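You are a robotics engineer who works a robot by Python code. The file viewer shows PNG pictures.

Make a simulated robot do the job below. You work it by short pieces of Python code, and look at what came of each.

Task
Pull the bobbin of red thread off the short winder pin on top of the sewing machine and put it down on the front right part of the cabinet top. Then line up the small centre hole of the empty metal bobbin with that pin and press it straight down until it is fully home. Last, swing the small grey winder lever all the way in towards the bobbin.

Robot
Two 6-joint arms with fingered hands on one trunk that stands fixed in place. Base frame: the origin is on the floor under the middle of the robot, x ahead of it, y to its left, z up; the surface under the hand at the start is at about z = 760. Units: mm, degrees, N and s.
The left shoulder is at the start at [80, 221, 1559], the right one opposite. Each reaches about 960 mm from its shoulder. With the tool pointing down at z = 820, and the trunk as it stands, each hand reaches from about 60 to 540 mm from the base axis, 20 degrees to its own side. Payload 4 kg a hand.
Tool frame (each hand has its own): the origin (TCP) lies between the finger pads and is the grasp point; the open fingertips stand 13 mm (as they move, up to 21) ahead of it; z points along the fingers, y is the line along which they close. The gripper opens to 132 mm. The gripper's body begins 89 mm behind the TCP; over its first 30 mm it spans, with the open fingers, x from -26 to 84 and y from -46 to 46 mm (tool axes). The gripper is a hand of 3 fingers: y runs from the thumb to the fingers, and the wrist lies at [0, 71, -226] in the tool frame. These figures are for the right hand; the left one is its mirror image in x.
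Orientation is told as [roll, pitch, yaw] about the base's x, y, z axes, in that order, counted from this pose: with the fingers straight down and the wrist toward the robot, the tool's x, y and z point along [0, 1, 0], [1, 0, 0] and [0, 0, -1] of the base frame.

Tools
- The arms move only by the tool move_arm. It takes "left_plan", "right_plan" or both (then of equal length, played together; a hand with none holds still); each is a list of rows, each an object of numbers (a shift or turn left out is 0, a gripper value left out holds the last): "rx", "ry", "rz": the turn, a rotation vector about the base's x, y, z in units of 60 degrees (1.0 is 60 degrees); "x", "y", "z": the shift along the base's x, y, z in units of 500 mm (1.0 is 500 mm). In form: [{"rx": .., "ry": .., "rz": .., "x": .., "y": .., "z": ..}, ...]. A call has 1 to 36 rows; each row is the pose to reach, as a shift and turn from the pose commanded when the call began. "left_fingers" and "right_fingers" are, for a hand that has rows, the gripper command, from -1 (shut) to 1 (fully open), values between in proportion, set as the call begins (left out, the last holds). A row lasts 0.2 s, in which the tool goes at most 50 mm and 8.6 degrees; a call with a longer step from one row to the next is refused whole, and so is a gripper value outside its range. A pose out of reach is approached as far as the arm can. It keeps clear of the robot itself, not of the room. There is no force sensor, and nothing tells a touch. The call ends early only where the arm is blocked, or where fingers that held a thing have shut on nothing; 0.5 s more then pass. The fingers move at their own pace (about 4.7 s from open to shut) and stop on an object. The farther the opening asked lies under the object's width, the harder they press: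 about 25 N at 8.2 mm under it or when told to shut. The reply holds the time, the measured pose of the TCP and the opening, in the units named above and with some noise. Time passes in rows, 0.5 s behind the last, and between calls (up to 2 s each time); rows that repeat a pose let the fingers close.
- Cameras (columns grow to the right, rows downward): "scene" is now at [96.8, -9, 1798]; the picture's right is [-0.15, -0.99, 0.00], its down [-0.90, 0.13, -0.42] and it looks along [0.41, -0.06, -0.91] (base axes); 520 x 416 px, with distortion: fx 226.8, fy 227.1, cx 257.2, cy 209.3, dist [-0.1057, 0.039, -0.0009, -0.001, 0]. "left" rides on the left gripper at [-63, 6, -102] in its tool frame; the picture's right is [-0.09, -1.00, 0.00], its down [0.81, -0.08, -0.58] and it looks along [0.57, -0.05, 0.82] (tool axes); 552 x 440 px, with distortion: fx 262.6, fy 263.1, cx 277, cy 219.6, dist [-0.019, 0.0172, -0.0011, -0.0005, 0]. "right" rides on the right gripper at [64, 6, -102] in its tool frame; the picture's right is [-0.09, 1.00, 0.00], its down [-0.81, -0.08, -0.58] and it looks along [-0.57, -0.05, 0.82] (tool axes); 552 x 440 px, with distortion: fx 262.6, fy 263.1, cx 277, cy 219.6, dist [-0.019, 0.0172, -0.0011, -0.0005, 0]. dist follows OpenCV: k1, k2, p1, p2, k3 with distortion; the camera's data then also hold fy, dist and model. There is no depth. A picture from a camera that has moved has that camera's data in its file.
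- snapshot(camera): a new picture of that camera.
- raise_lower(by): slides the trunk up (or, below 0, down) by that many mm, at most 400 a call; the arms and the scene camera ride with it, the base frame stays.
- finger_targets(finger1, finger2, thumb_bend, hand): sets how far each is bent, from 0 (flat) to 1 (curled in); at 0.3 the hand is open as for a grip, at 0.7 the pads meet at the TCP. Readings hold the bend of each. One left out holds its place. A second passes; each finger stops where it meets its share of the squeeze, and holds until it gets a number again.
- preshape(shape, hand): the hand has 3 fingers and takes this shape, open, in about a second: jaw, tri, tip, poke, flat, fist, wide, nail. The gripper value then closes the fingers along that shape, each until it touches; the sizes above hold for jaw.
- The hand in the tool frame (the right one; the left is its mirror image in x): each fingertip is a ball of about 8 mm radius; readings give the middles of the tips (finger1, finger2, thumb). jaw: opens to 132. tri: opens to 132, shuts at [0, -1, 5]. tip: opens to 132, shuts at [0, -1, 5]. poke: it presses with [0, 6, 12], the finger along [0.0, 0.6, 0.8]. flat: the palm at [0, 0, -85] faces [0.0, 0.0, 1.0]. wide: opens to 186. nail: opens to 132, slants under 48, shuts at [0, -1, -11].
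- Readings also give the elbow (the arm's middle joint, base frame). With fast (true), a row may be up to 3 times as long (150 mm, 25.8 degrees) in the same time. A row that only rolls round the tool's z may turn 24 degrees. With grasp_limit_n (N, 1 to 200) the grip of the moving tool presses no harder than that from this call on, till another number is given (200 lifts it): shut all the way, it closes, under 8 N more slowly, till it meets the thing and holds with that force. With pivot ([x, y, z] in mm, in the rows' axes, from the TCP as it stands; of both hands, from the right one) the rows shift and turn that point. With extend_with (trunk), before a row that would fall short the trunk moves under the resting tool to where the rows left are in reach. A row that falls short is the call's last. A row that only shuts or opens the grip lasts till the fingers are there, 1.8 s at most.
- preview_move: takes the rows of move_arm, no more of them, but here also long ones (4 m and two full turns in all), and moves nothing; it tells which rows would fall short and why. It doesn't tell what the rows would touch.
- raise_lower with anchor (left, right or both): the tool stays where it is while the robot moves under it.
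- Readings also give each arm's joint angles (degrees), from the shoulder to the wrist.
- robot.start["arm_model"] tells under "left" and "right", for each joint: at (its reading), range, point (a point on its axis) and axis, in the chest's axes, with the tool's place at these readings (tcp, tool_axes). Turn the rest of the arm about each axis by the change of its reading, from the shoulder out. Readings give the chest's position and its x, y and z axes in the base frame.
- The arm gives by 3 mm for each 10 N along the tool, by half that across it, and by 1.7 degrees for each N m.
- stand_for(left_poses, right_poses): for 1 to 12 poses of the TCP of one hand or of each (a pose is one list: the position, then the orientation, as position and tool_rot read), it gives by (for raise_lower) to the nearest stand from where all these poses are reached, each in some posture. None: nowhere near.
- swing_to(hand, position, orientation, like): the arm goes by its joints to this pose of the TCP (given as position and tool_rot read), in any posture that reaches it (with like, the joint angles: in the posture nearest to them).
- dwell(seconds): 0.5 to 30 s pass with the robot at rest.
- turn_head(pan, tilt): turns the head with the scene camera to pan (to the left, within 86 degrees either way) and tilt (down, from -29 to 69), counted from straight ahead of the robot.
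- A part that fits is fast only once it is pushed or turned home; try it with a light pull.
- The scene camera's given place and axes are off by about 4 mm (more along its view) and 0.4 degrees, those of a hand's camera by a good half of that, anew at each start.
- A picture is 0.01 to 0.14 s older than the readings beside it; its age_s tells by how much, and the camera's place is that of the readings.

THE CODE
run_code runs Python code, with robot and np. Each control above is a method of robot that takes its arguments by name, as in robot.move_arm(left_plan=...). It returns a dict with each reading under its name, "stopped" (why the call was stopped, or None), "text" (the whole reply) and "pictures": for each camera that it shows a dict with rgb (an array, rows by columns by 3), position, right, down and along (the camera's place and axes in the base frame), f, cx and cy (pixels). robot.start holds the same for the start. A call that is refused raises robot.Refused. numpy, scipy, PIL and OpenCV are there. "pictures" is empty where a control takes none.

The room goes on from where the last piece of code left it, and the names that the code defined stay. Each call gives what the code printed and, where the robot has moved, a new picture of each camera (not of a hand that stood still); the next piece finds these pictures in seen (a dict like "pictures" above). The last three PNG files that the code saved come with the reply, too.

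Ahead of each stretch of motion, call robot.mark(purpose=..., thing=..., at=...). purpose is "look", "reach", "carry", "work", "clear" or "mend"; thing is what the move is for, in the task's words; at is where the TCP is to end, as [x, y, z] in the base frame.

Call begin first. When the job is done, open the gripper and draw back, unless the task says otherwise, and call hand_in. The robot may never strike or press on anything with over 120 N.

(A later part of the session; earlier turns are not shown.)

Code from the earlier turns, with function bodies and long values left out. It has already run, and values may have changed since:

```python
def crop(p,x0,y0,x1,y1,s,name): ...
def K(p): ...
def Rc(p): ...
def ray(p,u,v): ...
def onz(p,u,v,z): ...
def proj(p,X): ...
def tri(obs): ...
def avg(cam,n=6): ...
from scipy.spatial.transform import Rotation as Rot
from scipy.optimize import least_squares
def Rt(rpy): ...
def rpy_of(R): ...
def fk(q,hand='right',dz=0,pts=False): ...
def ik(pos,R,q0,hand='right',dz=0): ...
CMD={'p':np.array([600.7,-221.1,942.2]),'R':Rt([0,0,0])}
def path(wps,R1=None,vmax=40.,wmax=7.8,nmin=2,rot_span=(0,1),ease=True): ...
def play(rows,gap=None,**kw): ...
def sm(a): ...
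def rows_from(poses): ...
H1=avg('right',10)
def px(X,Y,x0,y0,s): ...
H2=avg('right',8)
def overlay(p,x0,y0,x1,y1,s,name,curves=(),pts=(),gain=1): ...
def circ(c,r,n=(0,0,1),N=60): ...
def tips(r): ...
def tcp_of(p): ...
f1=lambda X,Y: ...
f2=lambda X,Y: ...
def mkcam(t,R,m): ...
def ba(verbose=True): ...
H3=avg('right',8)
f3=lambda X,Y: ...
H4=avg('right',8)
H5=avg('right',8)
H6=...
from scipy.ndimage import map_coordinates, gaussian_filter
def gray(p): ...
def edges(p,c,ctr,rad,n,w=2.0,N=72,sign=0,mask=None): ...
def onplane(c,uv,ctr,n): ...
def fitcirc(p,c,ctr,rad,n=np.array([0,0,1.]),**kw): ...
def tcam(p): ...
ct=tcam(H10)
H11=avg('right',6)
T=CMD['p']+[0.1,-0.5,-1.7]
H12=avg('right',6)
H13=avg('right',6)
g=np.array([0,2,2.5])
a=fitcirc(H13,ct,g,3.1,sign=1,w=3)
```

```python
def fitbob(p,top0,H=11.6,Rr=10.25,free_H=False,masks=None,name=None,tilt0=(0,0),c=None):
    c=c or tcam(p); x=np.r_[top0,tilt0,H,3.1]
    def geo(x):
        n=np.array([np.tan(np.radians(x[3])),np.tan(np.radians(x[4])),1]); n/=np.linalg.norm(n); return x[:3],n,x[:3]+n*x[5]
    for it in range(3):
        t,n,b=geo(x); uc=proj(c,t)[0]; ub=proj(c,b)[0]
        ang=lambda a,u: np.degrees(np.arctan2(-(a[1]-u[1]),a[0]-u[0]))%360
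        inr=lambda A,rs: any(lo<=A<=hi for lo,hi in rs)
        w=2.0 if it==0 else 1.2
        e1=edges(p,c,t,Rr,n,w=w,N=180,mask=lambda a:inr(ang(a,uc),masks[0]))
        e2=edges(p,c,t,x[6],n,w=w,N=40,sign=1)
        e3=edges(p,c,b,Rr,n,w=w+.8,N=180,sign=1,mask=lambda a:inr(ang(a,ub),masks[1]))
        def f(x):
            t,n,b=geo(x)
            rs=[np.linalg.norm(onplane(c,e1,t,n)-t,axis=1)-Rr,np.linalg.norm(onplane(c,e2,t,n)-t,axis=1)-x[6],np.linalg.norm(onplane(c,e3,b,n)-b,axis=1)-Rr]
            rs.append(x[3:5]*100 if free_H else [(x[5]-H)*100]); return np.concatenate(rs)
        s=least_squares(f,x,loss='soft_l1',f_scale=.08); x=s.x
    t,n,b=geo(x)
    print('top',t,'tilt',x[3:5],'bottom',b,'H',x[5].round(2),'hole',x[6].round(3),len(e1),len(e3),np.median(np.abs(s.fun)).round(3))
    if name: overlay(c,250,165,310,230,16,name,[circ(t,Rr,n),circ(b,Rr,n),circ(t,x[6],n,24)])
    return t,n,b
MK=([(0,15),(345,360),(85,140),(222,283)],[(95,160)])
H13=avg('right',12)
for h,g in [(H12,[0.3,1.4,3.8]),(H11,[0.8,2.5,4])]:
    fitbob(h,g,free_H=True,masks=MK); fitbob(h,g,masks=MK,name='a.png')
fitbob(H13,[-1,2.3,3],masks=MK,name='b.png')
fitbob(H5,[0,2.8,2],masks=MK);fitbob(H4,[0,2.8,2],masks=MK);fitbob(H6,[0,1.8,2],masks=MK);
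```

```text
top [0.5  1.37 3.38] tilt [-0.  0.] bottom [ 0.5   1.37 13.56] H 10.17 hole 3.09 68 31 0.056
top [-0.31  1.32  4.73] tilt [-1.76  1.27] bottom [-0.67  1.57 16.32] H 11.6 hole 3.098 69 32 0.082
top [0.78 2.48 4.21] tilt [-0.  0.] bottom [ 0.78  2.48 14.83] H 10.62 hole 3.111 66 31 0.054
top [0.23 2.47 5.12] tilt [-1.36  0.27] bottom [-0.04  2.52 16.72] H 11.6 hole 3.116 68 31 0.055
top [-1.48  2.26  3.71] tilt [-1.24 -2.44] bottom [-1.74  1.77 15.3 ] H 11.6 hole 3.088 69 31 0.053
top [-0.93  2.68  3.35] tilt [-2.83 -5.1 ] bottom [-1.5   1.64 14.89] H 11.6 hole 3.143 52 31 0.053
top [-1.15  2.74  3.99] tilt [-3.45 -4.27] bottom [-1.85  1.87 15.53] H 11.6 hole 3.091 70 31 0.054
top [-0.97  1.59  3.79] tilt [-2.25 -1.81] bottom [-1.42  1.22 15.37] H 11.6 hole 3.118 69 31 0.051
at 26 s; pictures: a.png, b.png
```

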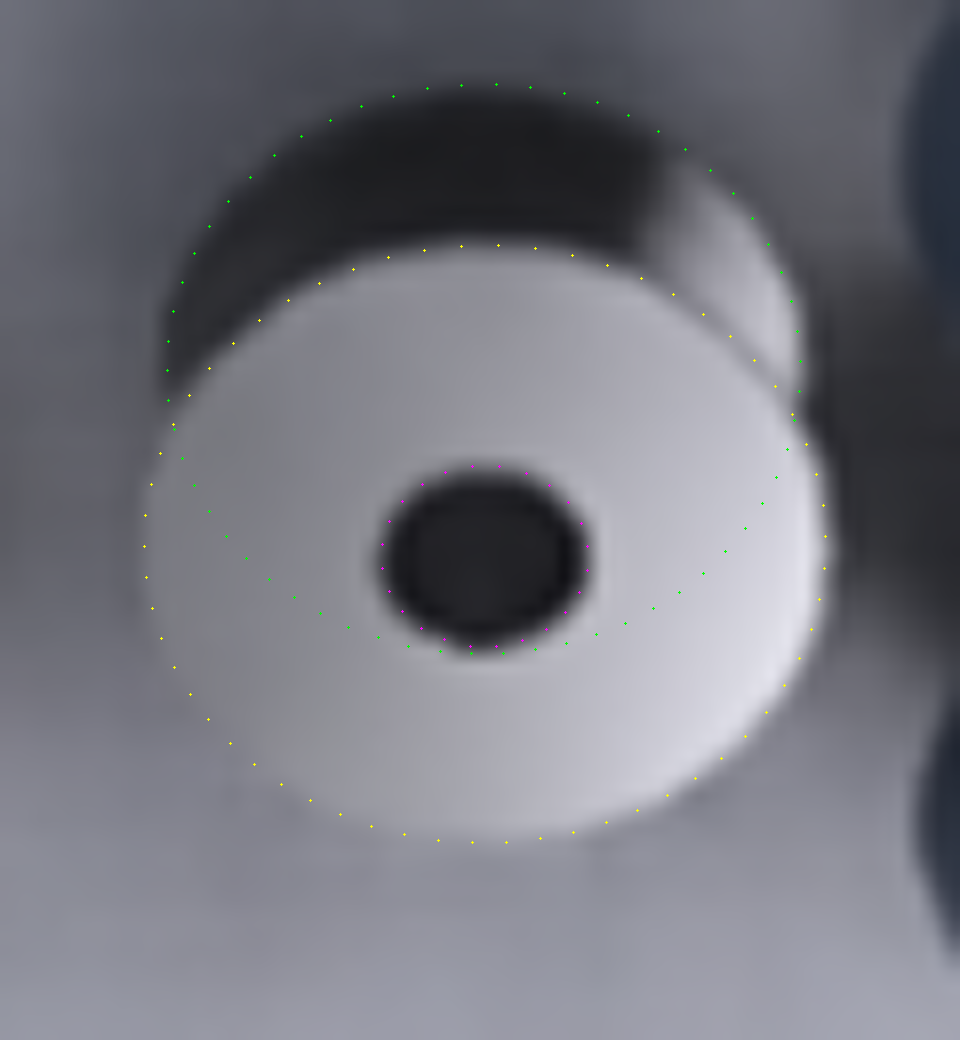

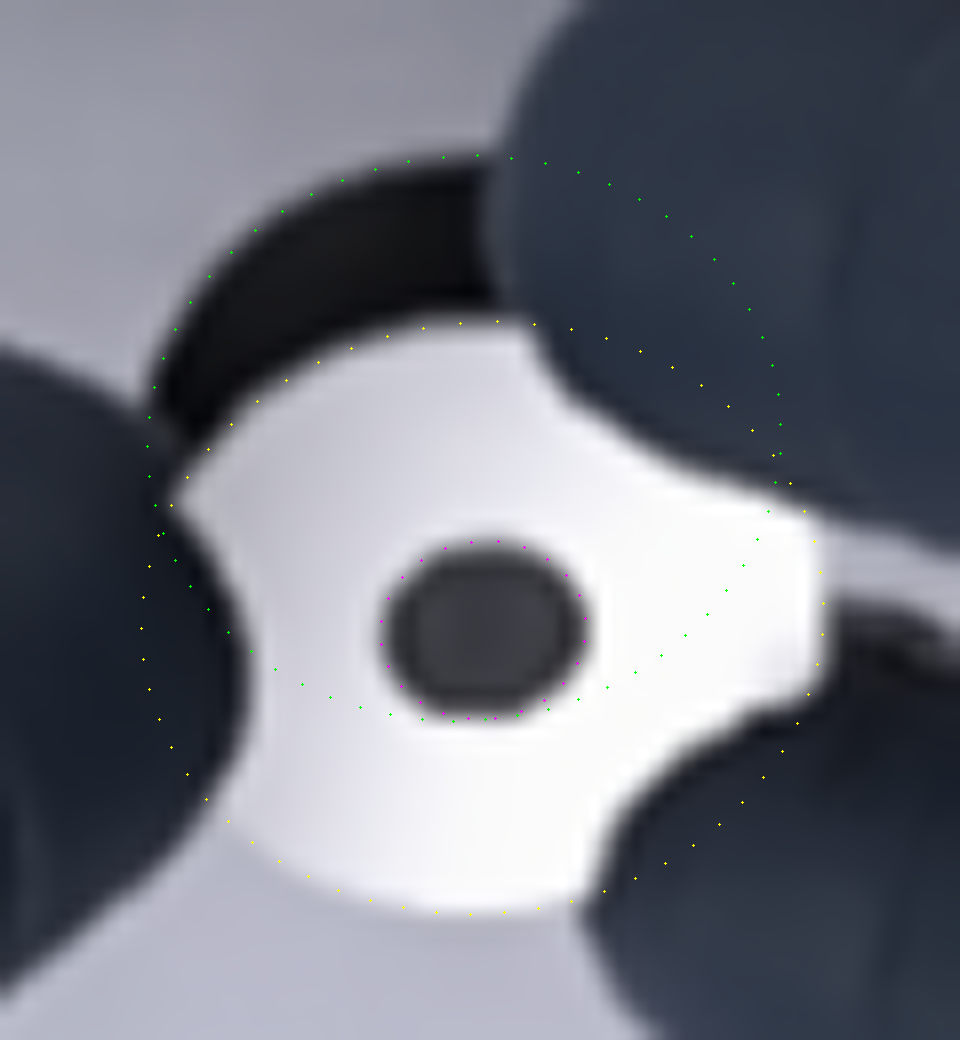

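```python
T=np.array([760.3,-66.5,1036])
rows=path([[525,-91,925],[610,-82,1025],[715,-71,1058],[752,-67,1049],T],vmax=42)
pv=robot.preview_move(right_plan=rows); print(len(rows),pv['text'])
if 'fall short' not in pv['text']:
    robot.mark(purpose='carry',thing='empty metal bobbin',at=T.tolist())
    r=play(rows)
```

```text
13 every row is in reach
right fingertips at the last pose, as now bent (base frame): [[755.0, -83.0, 1030.0], [744.0, -62.0, 1030.0], [772.0, -61.0, 1032.0]]
stopped None | cmd [ 760.3  -66.5 1036. ] [   0.    0. -153.]
{'time': 29.8, 'right_position': [762.0, -65.0, 1035.2], 'right_tool_rot': [0.0, -0.1, -153.2], 'right_finger_gap': 12.4, 'right_shape': 'jaw', 'right_bend': [0.69, 0.68, 0.66], 'right_fingertips': [[11.8, 11.1, 4.0], [-11.8, 11.6, 4.7], [0.0, -14.3, 2.8]], 'right_joint angles': [-11.4, 43.4, 0.0, 45.0, 12.9, -50.1, 159.7], 'right_elbow': [359.1, -159.9, 1310.3], 'chest position': [5.2, -0.2, 1558.4]}
at 30 s; pictures: scene, right
```

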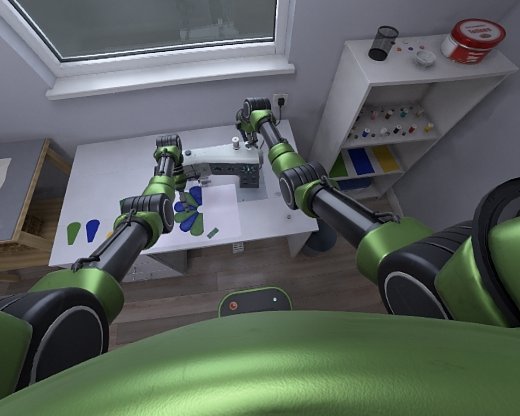

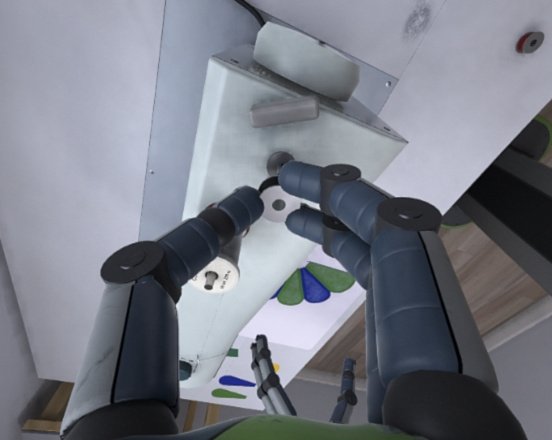

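```python
H14=avg('right',10)
M,X,PO=ba(False); B=X['bob']; print(B,M)
def cam_of(h,pose): c=mkcam(*pose,M); c['rgb']=h['rgb']; return c
c3=cam_of(H3,PO['H3']); c2=cam_of(H2,PO['H2']); c1=cam_of(H1,PO['H1'])
def match(cr,cc,Xw,n=(0,0,1),h=6,srch=7):
    u0=proj(cc,Xw)[0]; gx,gy=np.meshgrid(np.arange(-h,h+1.),np.arange(-h,h+1.)); G=np.c_[gx.ravel(),gy.ravel()]
    ur=proj(cr,onplane(cc,u0+G,np.array(Xw),np.array(n,float)))
    w=np.exp(-(G**2).sum(1)/(2*(h*.65)**2))
    def nz(v): v=v-(v*w).sum()/w.sum(); v=v*np.sqrt(w); return v/np.linalg.norm(v)
    from scipy.ndimage import spline_filter
    tp=nz(map_coordinates(gaussian_filter(gray(cr),.5),[ur[:,1],ur[:,0]],order=3)); g=spline_filter(gaussian_filter(gray(cc),.5))
    def res(d): q=u0+G+d; return nz(map_coordinates(g,[q[:,1],q[:,0]],order=3,prefilter=False))-tp
    best=min(((np.sum(res([a,b])**2),a,b) for a in range(-srch,srch+1) for b in range(-srch,srch+1)))
    s=least_squares(res,[best[1]+.01,best[2]+.01],diff_step=None)
    return u0+s.x,1-s.cost
FE={}
init={'spin':(f3(207,1106),1050.2,4),'shole':(f3(224,1036),1042.5,6),'cotton':(f3(150,1030),1042.5,6),'wt':(f3(290,1057),1042.5,6),
 'levA':(f3(420,346),1006,6),'levB':(f3(732,308),1006,6),'levC':(f3(408,270),1006,5),'cB':(f3(228,17),973,6),'sB':(f3(342,31),963.5,5),'sF':(f3(1038,341),965.6,5),
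 'scrB':(f3(11,478),760,5),'scrF':(f3(1017,120),759.6,5),'bedcorner':(f3(1059,103),759,6),'stain':((426,21),760,12),'pet1':(f3(758,970),761,8),'pet2':(f3(650,992),761,8),'wheel':(f3(855,210),950,6)}
for k,(uv,z,h) in init.items():
    Xw=onz(c3,*uv,z)
    for it in range(2):
        u2,s2=match(c3,c2,Xw,h=h,srch=3); 
        o,d=ray(c3,*uv); s=least_squares(lambda L:proj(c2,o+d*L[0])[0]-u2,[np.linalg.norm(Xw-o)])
        if z>800: Xw=o+d*s.x[0]
    print(k,Xw,round(s2,3),proj(c2,Xw)[0]-u2); FE[k]=(Xw,h)
def locate(hh,pose0,ref=None,srch=6,skip=(),verbose=True):
    ref=ref or c3; t,R=pose0
    for it in range(2):
        cc=cam_of(hh,(t,R)); ob={}
        for k,(Xw,h) in FE.items():
            u=proj(cc,Xw)[0]
            if k in skip or not(8<u[0]<544 and 8<u[1]<430): continue
            u,s=match(ref,cc,Xw,h=h,srch=srch if it==0 else 1)
            if s>.8: ob[k]=u
        ks=list(ob); XX=np.array([FE[k][0] for k in ks]); UU=np.array([ob[k] for k in ks])
        mk=lambda x:(pose0[0]+x[:3],Rot.from_rotvec(x[3:],degrees=True).as_matrix()@pose0[1])
        s=least_squares(lambda x:np.r_[((proj(mkcam(*mk(x),M),XX)-UU)/.2).ravel(),x[:3]/3,x[3:]/.3],np.zeros(6),loss='soft_l1')
        t,R=mk(s.x)
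    if verbose: print('pose',t,rpy_of(R),len(ks),'rms px',(np.sqrt(np.median(s.fun[:-6]**2))*.2).round(3),'sd',np.sqrt(np.diag(np.linalg.inv(s.jac.T@s.jac)))[:3])
    return t,R
PIN=fitcirc(H3,c3,B,3.1,sign=1,w=1.2)[0]; print('hole',PIN,'pin top',fitcirc(H3,c3,B,2.3,sign=-1,w=1.0),fitcirc(H2,c2,B,3.1,sign=1,w=1.2))
p14=locate(H14,tcp_of(H14)); p14b=locate(H14,tcp_of(H14),ref=c2)
p5=locate(H5,tcp_of(H5)); p4=locate(H4,tcp_of(H4))
t,n,b=fitbob(H14,[-1,2,3],H=10.6,masks=MK,name='b.png')
print('top',p14[0]+p14[1]@t,'bottom',p14[0]+p14[1]@b,'pin',PIN)
c14=cam_of(H14,p14)
overlay(c14,250,140,310,200,16,'a.png',[circ(PIN,2.8,N=24),circ(PIN-[0,0,11.6],2.8,N=24),circ(PIN-[0,0,11.6],9)])
```

```text
[ 758.31  -67.4  1007.39] [ 0.99  0.93 -2.02  0.06  0.07  0.08]
spin [ 778.1   -14.26 1050.02] 0.99 [0.01 0.  ]
shole [ 778.43  -15.16 1042.07] 0.996 [-0.01 -0.  ]
cotton [ 786.42  -13.61 1042.37] 0.955 [-0.04 -0.01]
wt [ 770.5   -14.12 1042.15] 0.98 [0.11 0.02]
levA [ 782.47 -100.92 1045.34] 0.883 [3.41 0.98]
levB [ 764.77 -111.3  1046.83] 0.705 [-4.5  3.9]
levC [ 785.33  -92.82 1004.52] 0.986 [0.02 0.01]
cB [ 811.99 -104.26  981.73] 0.968 [-0.03  0.31]
sB [ 802.53 -104.89  962.55] 0.966 [-0.02  0.24]
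sF [ 698.31 -105.32  965.18] 0.984 [-0.03  0.05]
scrB [902.98 109.55 760.  ] 0.981 [-0.14 -0.24]
scrF [ 629.19 -130.83  759.6 ] 0.994 [ 0.1  -0.07]
bedcorner [ 619.87 -139.57  759.  ] 0.982 [-0.19 -0.26]
stain [ 638.18 -199.1   760.  ] 0.994 [ 0.2  -0.09]
pet1 [508.25 258.18 761.  ] 0.998 [ 0.16 -0.08]
pet2 [553.44 296.03 761.  ] 0.998 [0.02 0.01]
wheel [ 723.95 -108.3   940.47] 0.996 [-0.  0.]
hole [ 758.3   -67.24 1007.39] pin top (array([ 758.35,  -67.37, 1007.39]), np.float64(2.241), 72, 0.045) (array([ 758.32,  -67.23, 1007.39]), np.float64(3.198), 72, 0.058)
pose [ 760.95  -64.27 1036.49] [   0.01   -0.01 -153.14] 15 rms px 0.104 sd [0.05 0.1  0.1 ]
pose [ 760.95  -64.49 1036.62] [  -0.05    0.03 -153.16] 16 rms px 0.128 sd [0.05 0.1  0.12]
pose [ 760.04  -66.13 1038.85] [   0.16   -0.02 -152.69] 15 rms px 0.093 sd [0.05 0.07 0.1 ]
pose [ 760.18  -66.07 1009.69] [   0.11   -0.08 -152.69] 15 rms px 0.062 sd [0.03 0.05 0.06]
top [-0.85  1.63  2.33] tilt [-0.97 -0.92] bottom [-1.03  1.46 12.93] H 10.6 hole 3.189 64 31 0.053
top [ 759.11  -64.25 1034.16] bottom [ 759.18  -64.01 1023.56] pin [ 758.3   -67.24 1007.39]
at 30 s; pictures: b.png, a.png
```

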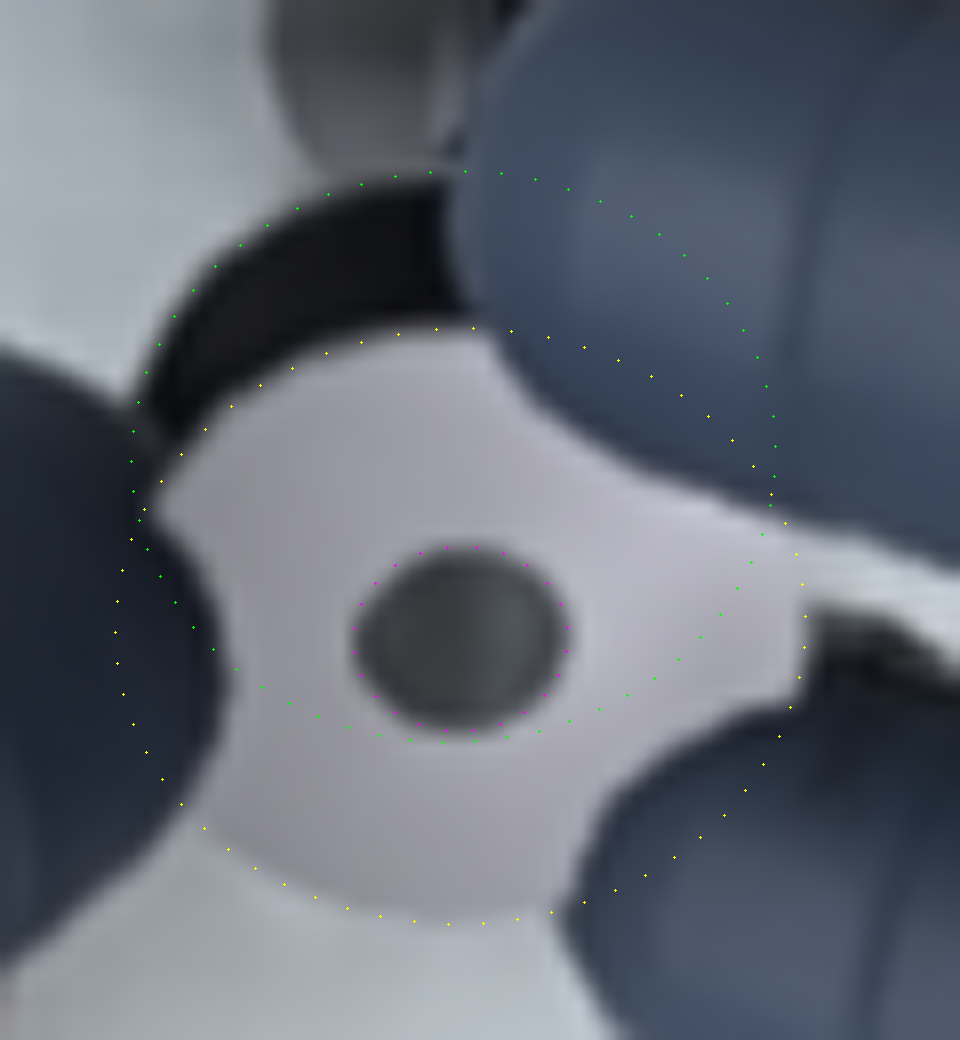

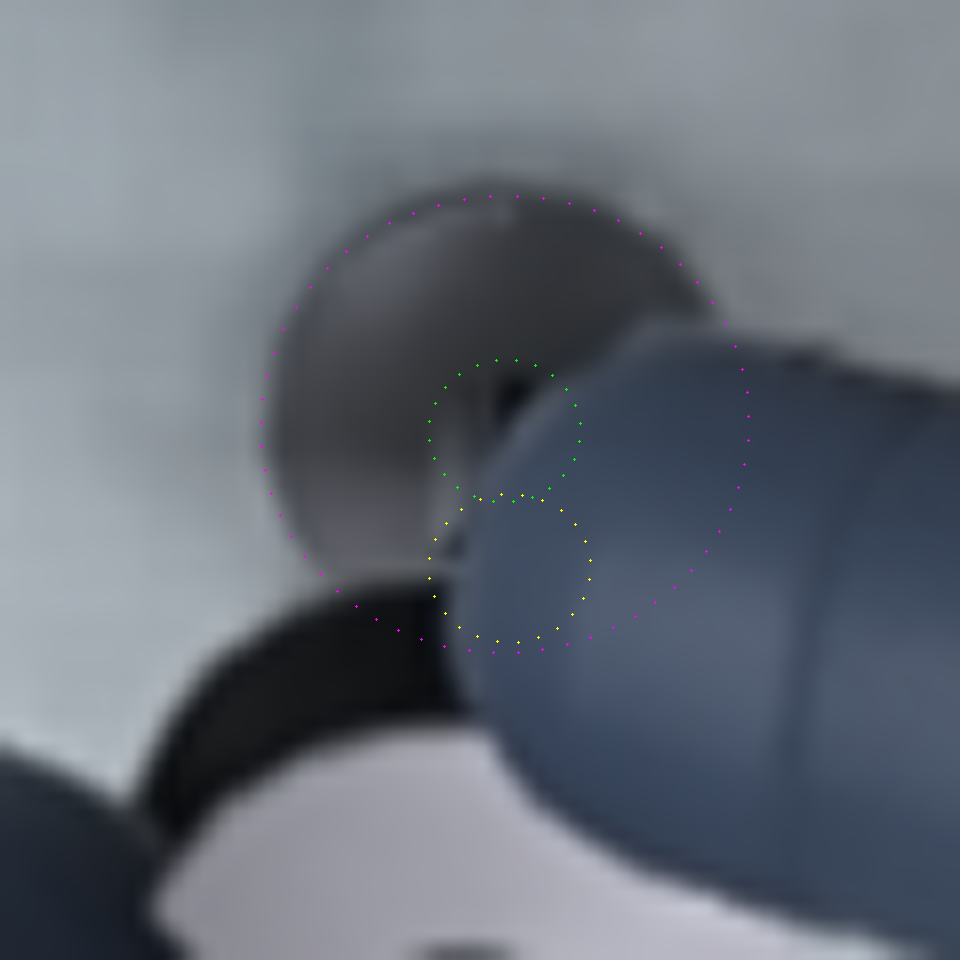

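```python
for k in ['levA','levB','cB']: FE.pop(k)
p14=locate(H14,p14)
print('red ref',PO['H3'][1].T@(PIN-PO['H3'][0])); fitbob(H3,[.4,2.2,2.4],free_H=True,masks=MK)
bt=np.array([-0.8,1.5,13.7])
d=PIN+[0,0,3.2]-(p14[0]+p14[1]@bt); print(d)
T=CMD['p']+d
robot.mark(purpose='carry',thing='empty metal bobbin',at=T.tolist())
r=play(rows_from([(CMD['p']+d*[a,a,b],CMD['R']) for a,b in [(.6,.35),(1,.75),(1,1)]]))
```

```text
pose [ 760.94  -64.09 1036.4 ] [   0.04   -0.03 -153.14] 13 rms px 0.082 sd [0.06 0.13 0.12]
red ref [0.52 2.18 2.33]
top [0.46 2.16 2.48] tilt [-0.  0.] bottom [ 0.46  2.16 12.34] H 9.86 hole 3.146 69 31 0.049
[ -0.94  -3.17 -12.11]
stopped None | cmd [ 759.36  -69.67 1023.89] [   0.    0. -153.]
{'time': 30.7, 'right_position': [759.2, -69.3, 1024.4], 'right_tool_rot': [0.0, -0.1, -153.2], 'right_finger_gap': 12.4, 'right_shape': 'jaw', 'right_bend': [0.69, 0.68, 0.66], 'right_fingertips': [[11.8, 11.1, 4.0], [-11.8, 11.6, 4.7], [0.0, -14.3, 2.8]], 'right_joint angles': [-11.0, 43.3, 0.0, 43.2, 13.6, -48.2, 158.6], 'right_elbow': [358.2, -167.1, 1311.1], 'chest position': [5.1, -0.3, 1558.4]}
at 31 s; pictures: scene, right
```

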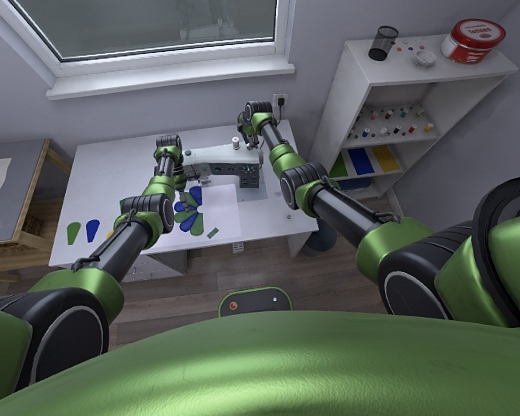

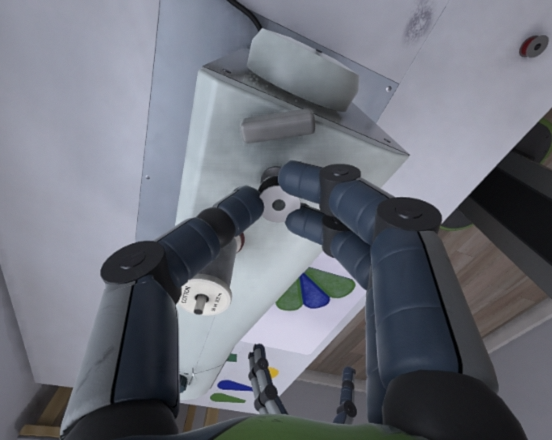

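```python
def state(name='b.png',g=[-1,1.6,2.3]):
    h=avg('right',8); p=locate(h,tcp_of(h)); t,n,b=fitbob(h,g,H=10.6,masks=MK,name=name)
    print('hole at z=2.2:',fitcirc(h,ct,onz(ct,*proj(ct,t)[0],2.2),3.1,sign=1,w=1.2))
    print('top-pin',p[0]+p[1]@t-PIN,'bottom-pin',p[0]+p[1]@(t+n*11.6)-PIN)
    return h,p,t,n
H15,p15,t,n=state()
```

```text
pose [ 759.51  -68.9  1024.44] [  -0.02   -0.01 -153.17] 13 rms px 0.064 sd [0.05 0.09 0.09]
top [-1.13  1.56  2.67] tilt [-1.29  0.16] bottom [-1.36  1.59 13.26] H 10.6 hole 3.15 67 31 0.057
hole at z=2.2: (array([-0.94,  1.61,  2.2 ]), np.float64(3.146), 72, 0.05)
top-pin [-0.69 -1.36 14.39] bottom-pin [-0.84 -1.13  2.79]
at 31 s; pictures: b.png
```

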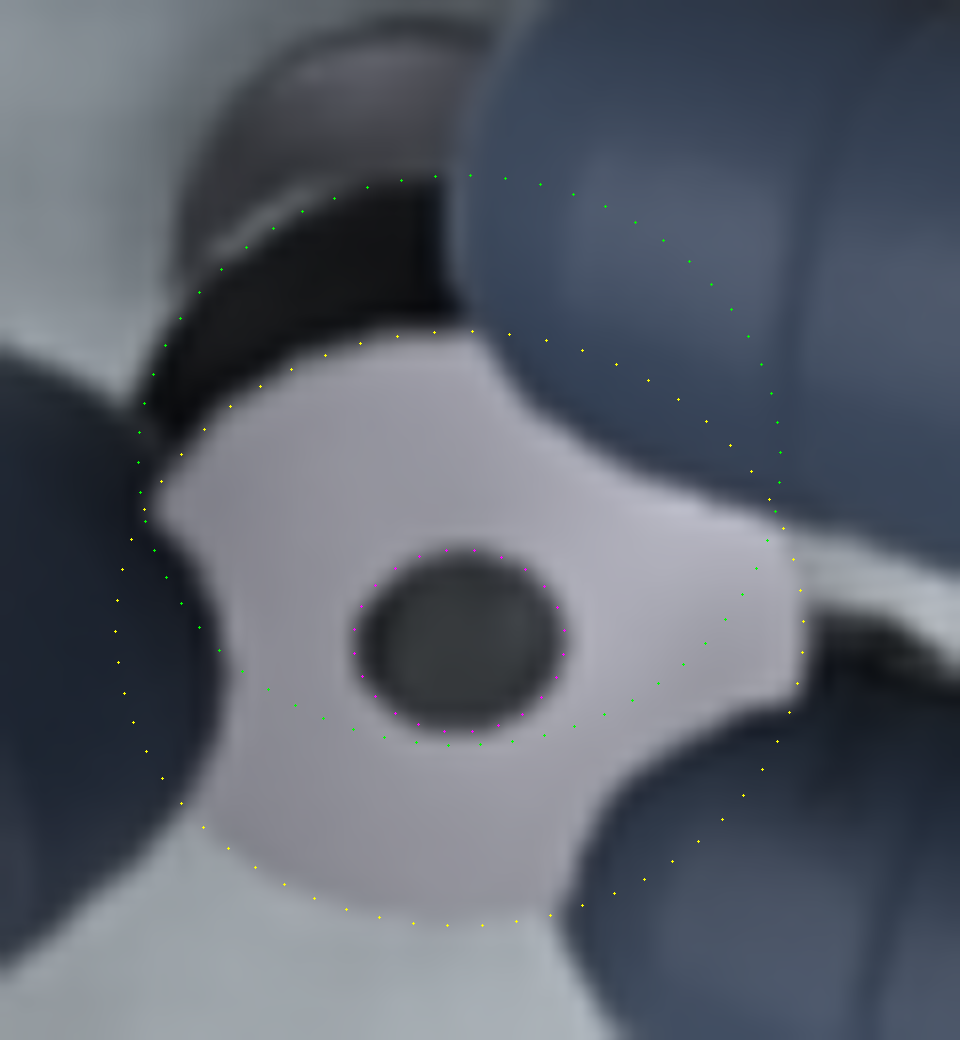

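```python
T=np.array([760.05,-67.9,1022.6])
robot.mark(purpose='carry',thing='empty metal bobbin',at=T.tolist())
r=play(rows_from([(T,CMD['R'])]))
```

```text
stopped None | cmd [ 760.05  -67.9  1022.6 ] [   0.    0. -153.]
{'time': 31.2, 'right_position': [759.6, -67.6, 1020.2], 'right_tool_rot': [0.0, -0.1, -153.2], 'right_finger_gap': 12.4, 'right_shape': 'jaw', 'right_bend': [0.69, 0.68, 0.66], 'right_fingertips': [[11.8, 11.1, 4.0], [-11.8, 11.6, 4.7], [0.0, -14.3, 2.8]], 'right_joint angles': [-11.1, 43.5, 0.0, 42.3, 13.6, -47.6, 158.6], 'right_elbow': [360.7, -166.0, 1315.0], 'chest position': [5.1, -0.2, 1558.4]}
at 31 s; pictures: scene
```

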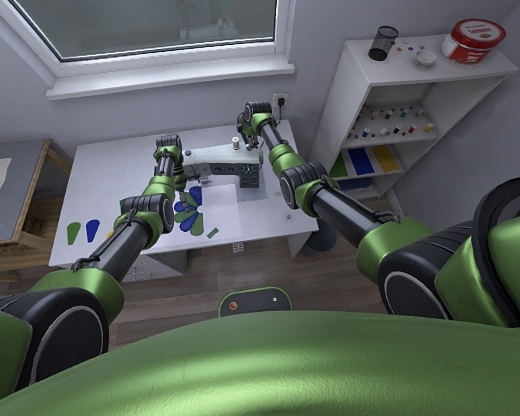

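```python
H16,p16,t,n=state()
```

```text
pose [ 759.28  -67.21 1021.8 ] [   0.     -0.05 -153.15] 13 rms px 0.071 sd [0.05 0.08 0.09]
top [-1.24  1.55  2.81] tilt [-1.21  0.13] bottom [-1.46  1.57 13.41] H 10.6 hole 3.13 68 30 0.055
hole at z=2.2: (array([-0.95,  1.62,  2.2 ]), np.float64(3.116), 72, 0.049)
top-pin [-0.96  0.43 11.6 ] bottom-pin [-1.11  0.64  0.  ]
at 31 s; pictures: b.png
```

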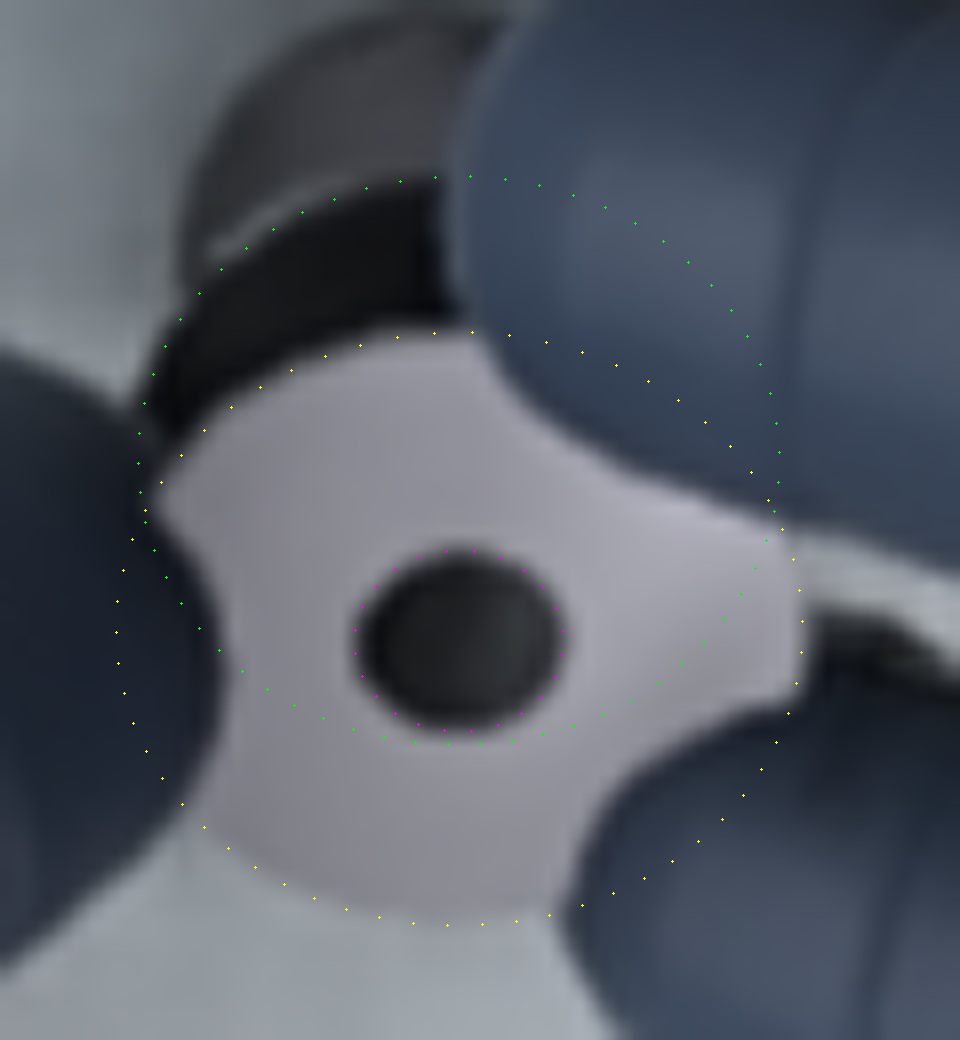

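```python
P0=CMD['p']+[0.9,-0.3,0]
robot.mark(purpose='work',thing='empty metal bobbin',at=[P0[0],P0[1],1008])
r=play(rows_from([(P0+[0,0,z],CMD['R']) for z in (0,-.7,-2,-3.5,-5)]))
```

```text
stopped None | cmd [ 760.95  -68.2  1017.6 ] [   0.    0. -153.]
{'time': 32.5, 'right_position': [760.1, -69.2, 1017.0], 'right_tool_rot': [0.0, -0.1, -153.2], 'right_finger_gap': 12.4, 'right_shape': 'jaw', 'right_bend': [0.69, 0.68, 0.66], 'right_fingertips': [[11.8, 11.1, 4.0], [-11.8, 11.6, 4.7], [0.0, -14.3, 2.8]], 'right_joint angles': [-11.0, 44.1, 0.0, 40.4, 14.0, -46.4, 158.0], 'right_elbow': [362.0, -165.4, 1313.6], 'chest position': [4.9, 0.1, 1558.4]}
at 33 s; pictures: scene, right
```

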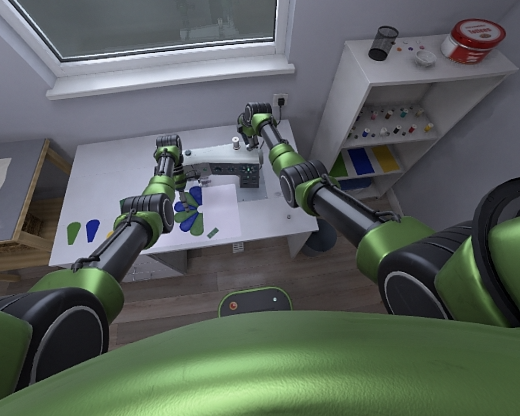

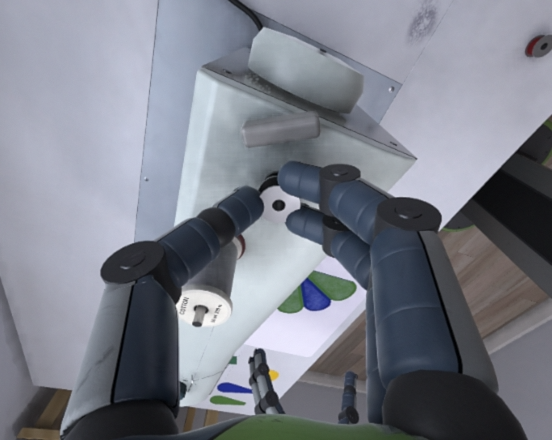

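```python
H17,p17,t,n=state()
```

```text
pose [ 760.54  -67.94 1017.4 ] [  -0.01   -0.06 -153.14] 14 rms px 0.082 sd [0.05 0.09 0.08]
top [-0.9   1.6   1.97] tilt [-3.66 -0.91] bottom [-1.58  1.44 12.55] H 10.6 hole 3.054 46 31 0.048
hole at z=2.2: (array([-1.09,  1.6 ,  2.2 ]), np.float64(3.118), 72, 0.05)
top-pin [ 0.4  -0.63  8.04] bottom-pin [ 0.21  0.11 -3.53]
at 33 s; pictures: b.png
```

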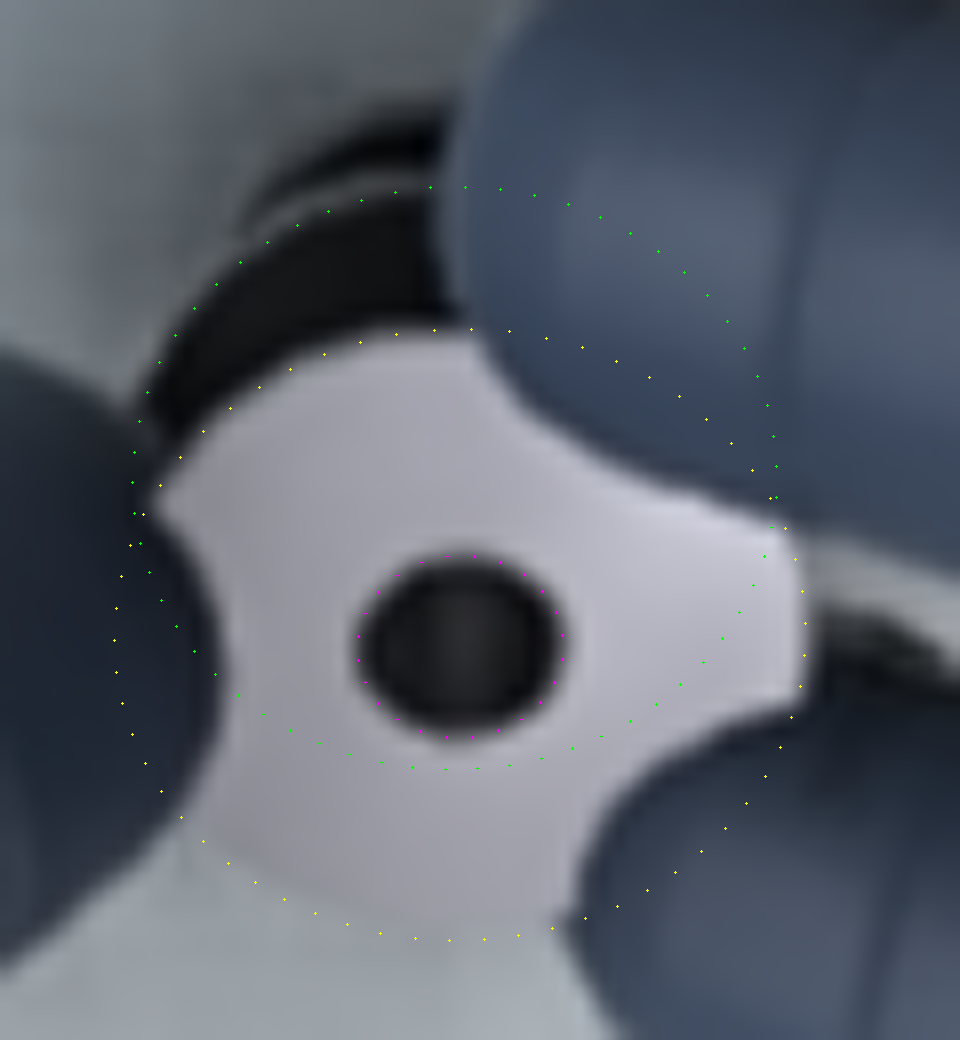

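```python
P0=CMD['p']+[-0.3,0.6,0]
robot.mark(purpose='work',thing='empty metal bobbin',at=[P0[0],P0[1],1007.6])
r=play(rows_from([(P0+[0,0,z],CMD['R']) for z in (-1.5,-4,-6.5,-8.5,-10)]))
```

```text
stopped None | cmd [ 760.65  -67.6  1007.6 ] [   0.    0. -153.]
{'time': 34.0, 'right_position': [760.4, -68.8, 1007.2], 'right_tool_rot': [0.0, -0.1, -153.2], 'right_finger_gap': 12.1, 'right_shape': 'jaw', 'right_bend': [0.69, 0.68, 0.66], 'right_fingertips': [[11.8, 11.1, 4.0], [-11.8, 11.6, 4.7], [-0.4, -12.7, 2.9]], 'right_joint angles': [-11.1, 45.5, 0.0, 36.3, 14.6, -43.7, 157.2], 'right_elbow': [370.8, -163.2, 1322.7], 'chest position': [4.2, -0.5, 1558.9]}
at 34 s; pictures: scene, right
```

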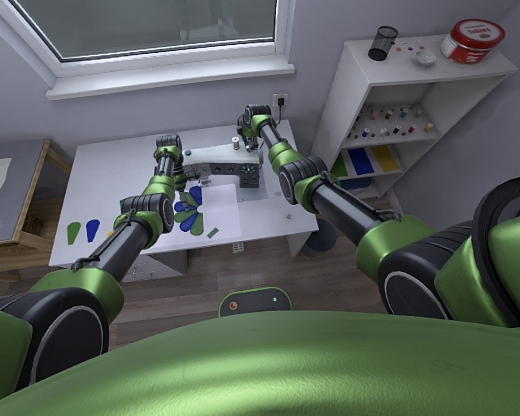

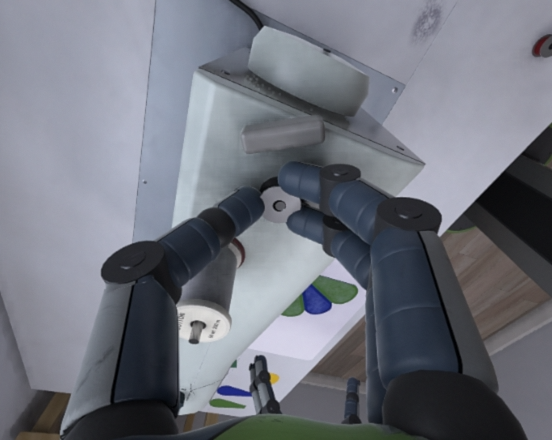

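```python
H18,p18,t,n=state()
c18=cam_of(H18,p18)
overlay(c18,250,165,310,230,16,'a.png',[circ(PIN,10.25),circ(PIN-[0,0,11],10.25),circ(PIN,3.1,N=24)])
crop(H4,250,165,310,230,16,'c.png')
```

```text
pose [ 761.07  -67.35 1008.79] [   0.     -0.06 -153.15] 13 rms px 0.076 sd [0.04 0.08 0.07]
top [-1.13  1.88  2.09] tilt [-0.75  0.75] bottom [-1.27  2.02 12.68] H 10.6 hole 3.116 68 31 0.101
hole at z=2.2: (array([-1.35,  1.92,  2.2 ]), np.float64(3.152), 72, 0.049)
top-pin [ 0.58  0.04 -0.68] bottom-pin [  0.37   0.1  -12.28]
at 34 s; pictures: b.png, a.png, c.png
```

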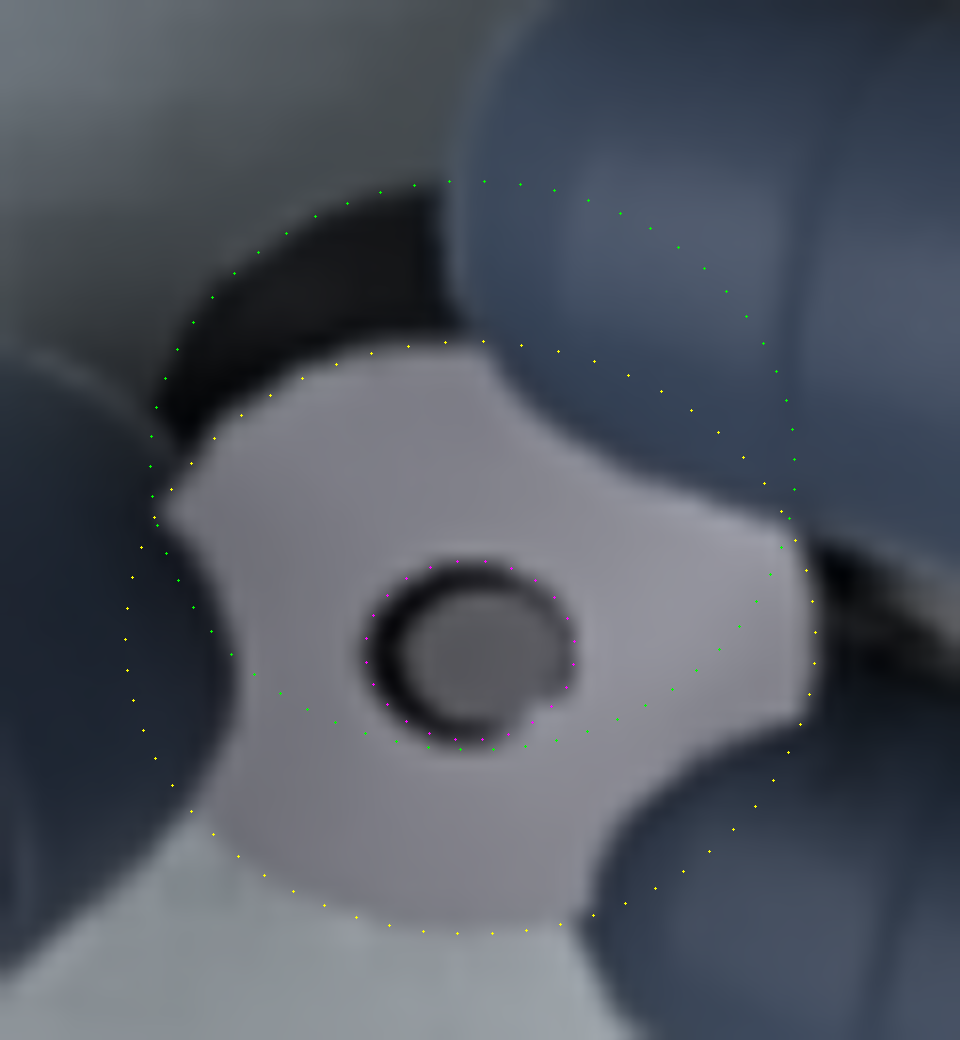

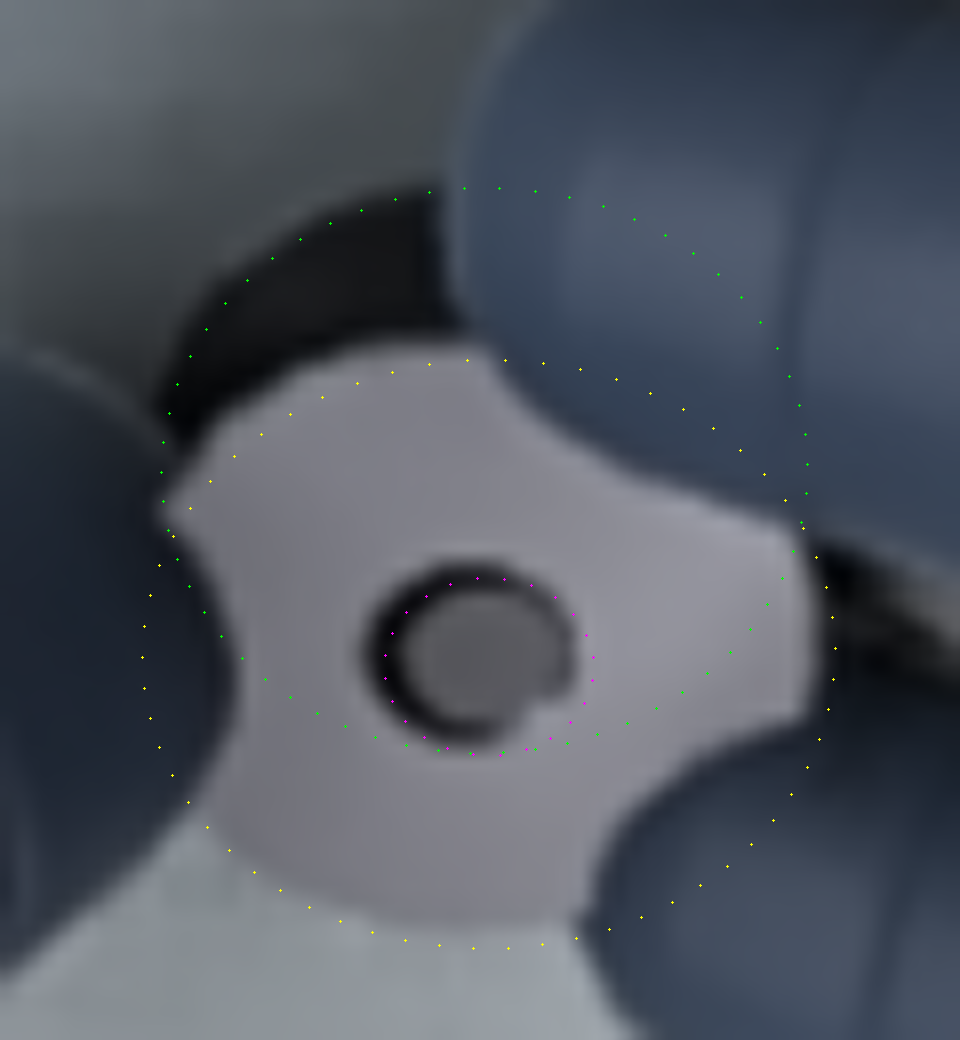

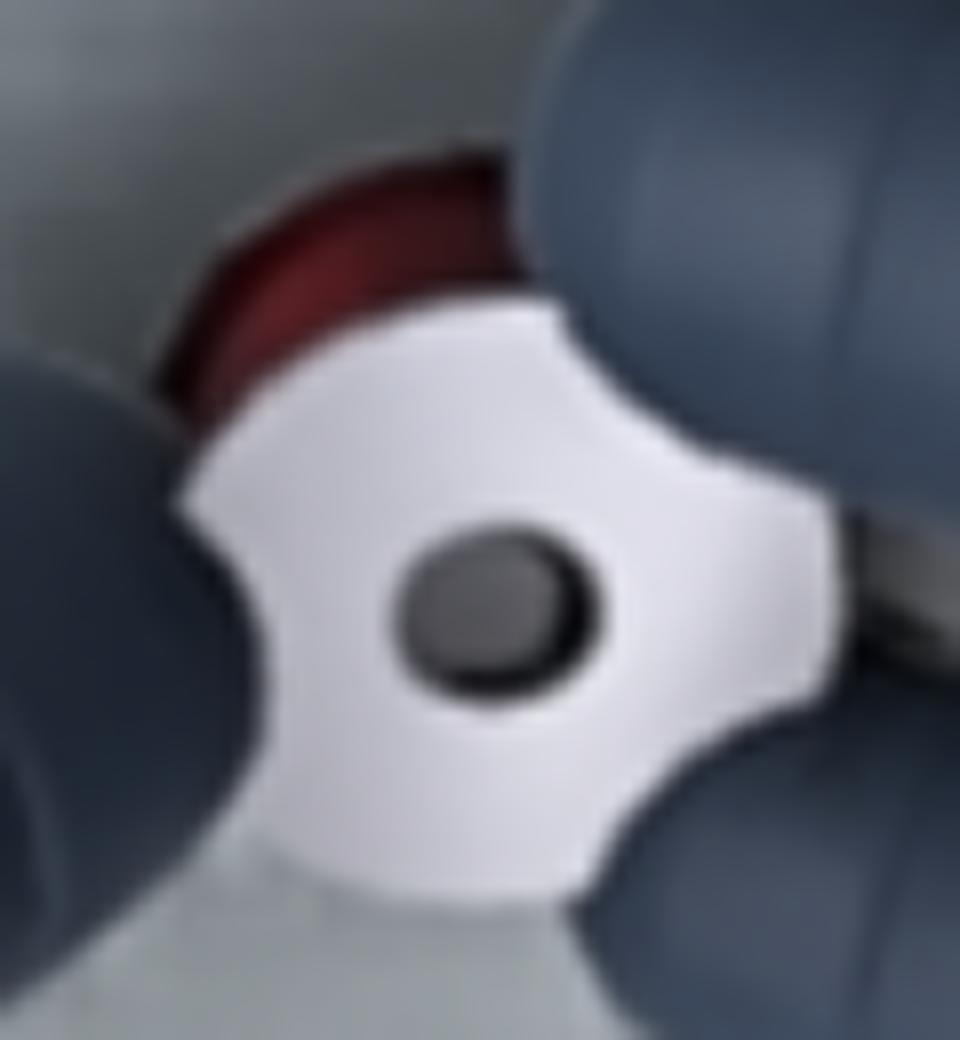

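```python
P0=CMD['p']+[-0.4,0,0]
robot.mark(purpose='work',thing='empty metal bobbin',at=[P0[0],P0[1],1004.6])
r=play(rows_from([(P0+[0,0,z],CMD['R']) for z in (-1.5,-3)]))
H19,p19,t,n=state()
c19=cam_of(H19,p19)
overlay(c19,250,165,310,230,16,'b.png',[circ(PIN,10.25),circ(PIN-[0,0,11],10.25),circ(PIN,3.1,N=24)])
```

```text
stopped None | cmd [ 760.25  -67.6  1004.6 ] [   0.    0. -153.]
{'time': 34.7, 'right_position': [761.3, -68.3, 1007.4], 'right_tool_rot': [0.0, 0.0, -153.2], 'right_finger_gap': 12.2, 'right_shape': 'jaw', 'right_bend': [0.69, 0.68, 0.66], 'right_fingertips': [[11.8, 11.1, 4.0], [-11.8, 11.6, 4.7], [-0.4, -12.7, 2.9]], 'right_joint angles': [-11.1, 45.7, 0.0, 35.7, 14.7, -43.3, 157.0], 'right_elbow': [369.5, -163.0, 1323.1], 'chest position': [4.0, 0.6, 1558.7]}
pose [ 761.19  -67.4  1008.07] [  -0.      0.02 -153.16] 13 rms px 0.049 sd [0.04 0.07 0.07]
top [-1.09  1.92  1.24] tilt [-1.49  1.45] bottom [-1.36  2.19 11.84] H 10.6 hole 3.112 69 32 0.058
hole at z=2.2: (array([-1.87,  1.93,  2.2 ]), np.float64(3.148), 72, 0.047)
top-pin [ 0.68 -0.05 -0.56] bottom-pin [  0.29   0.08 -12.16]
at 35 s; pictures: scene, b.png
```

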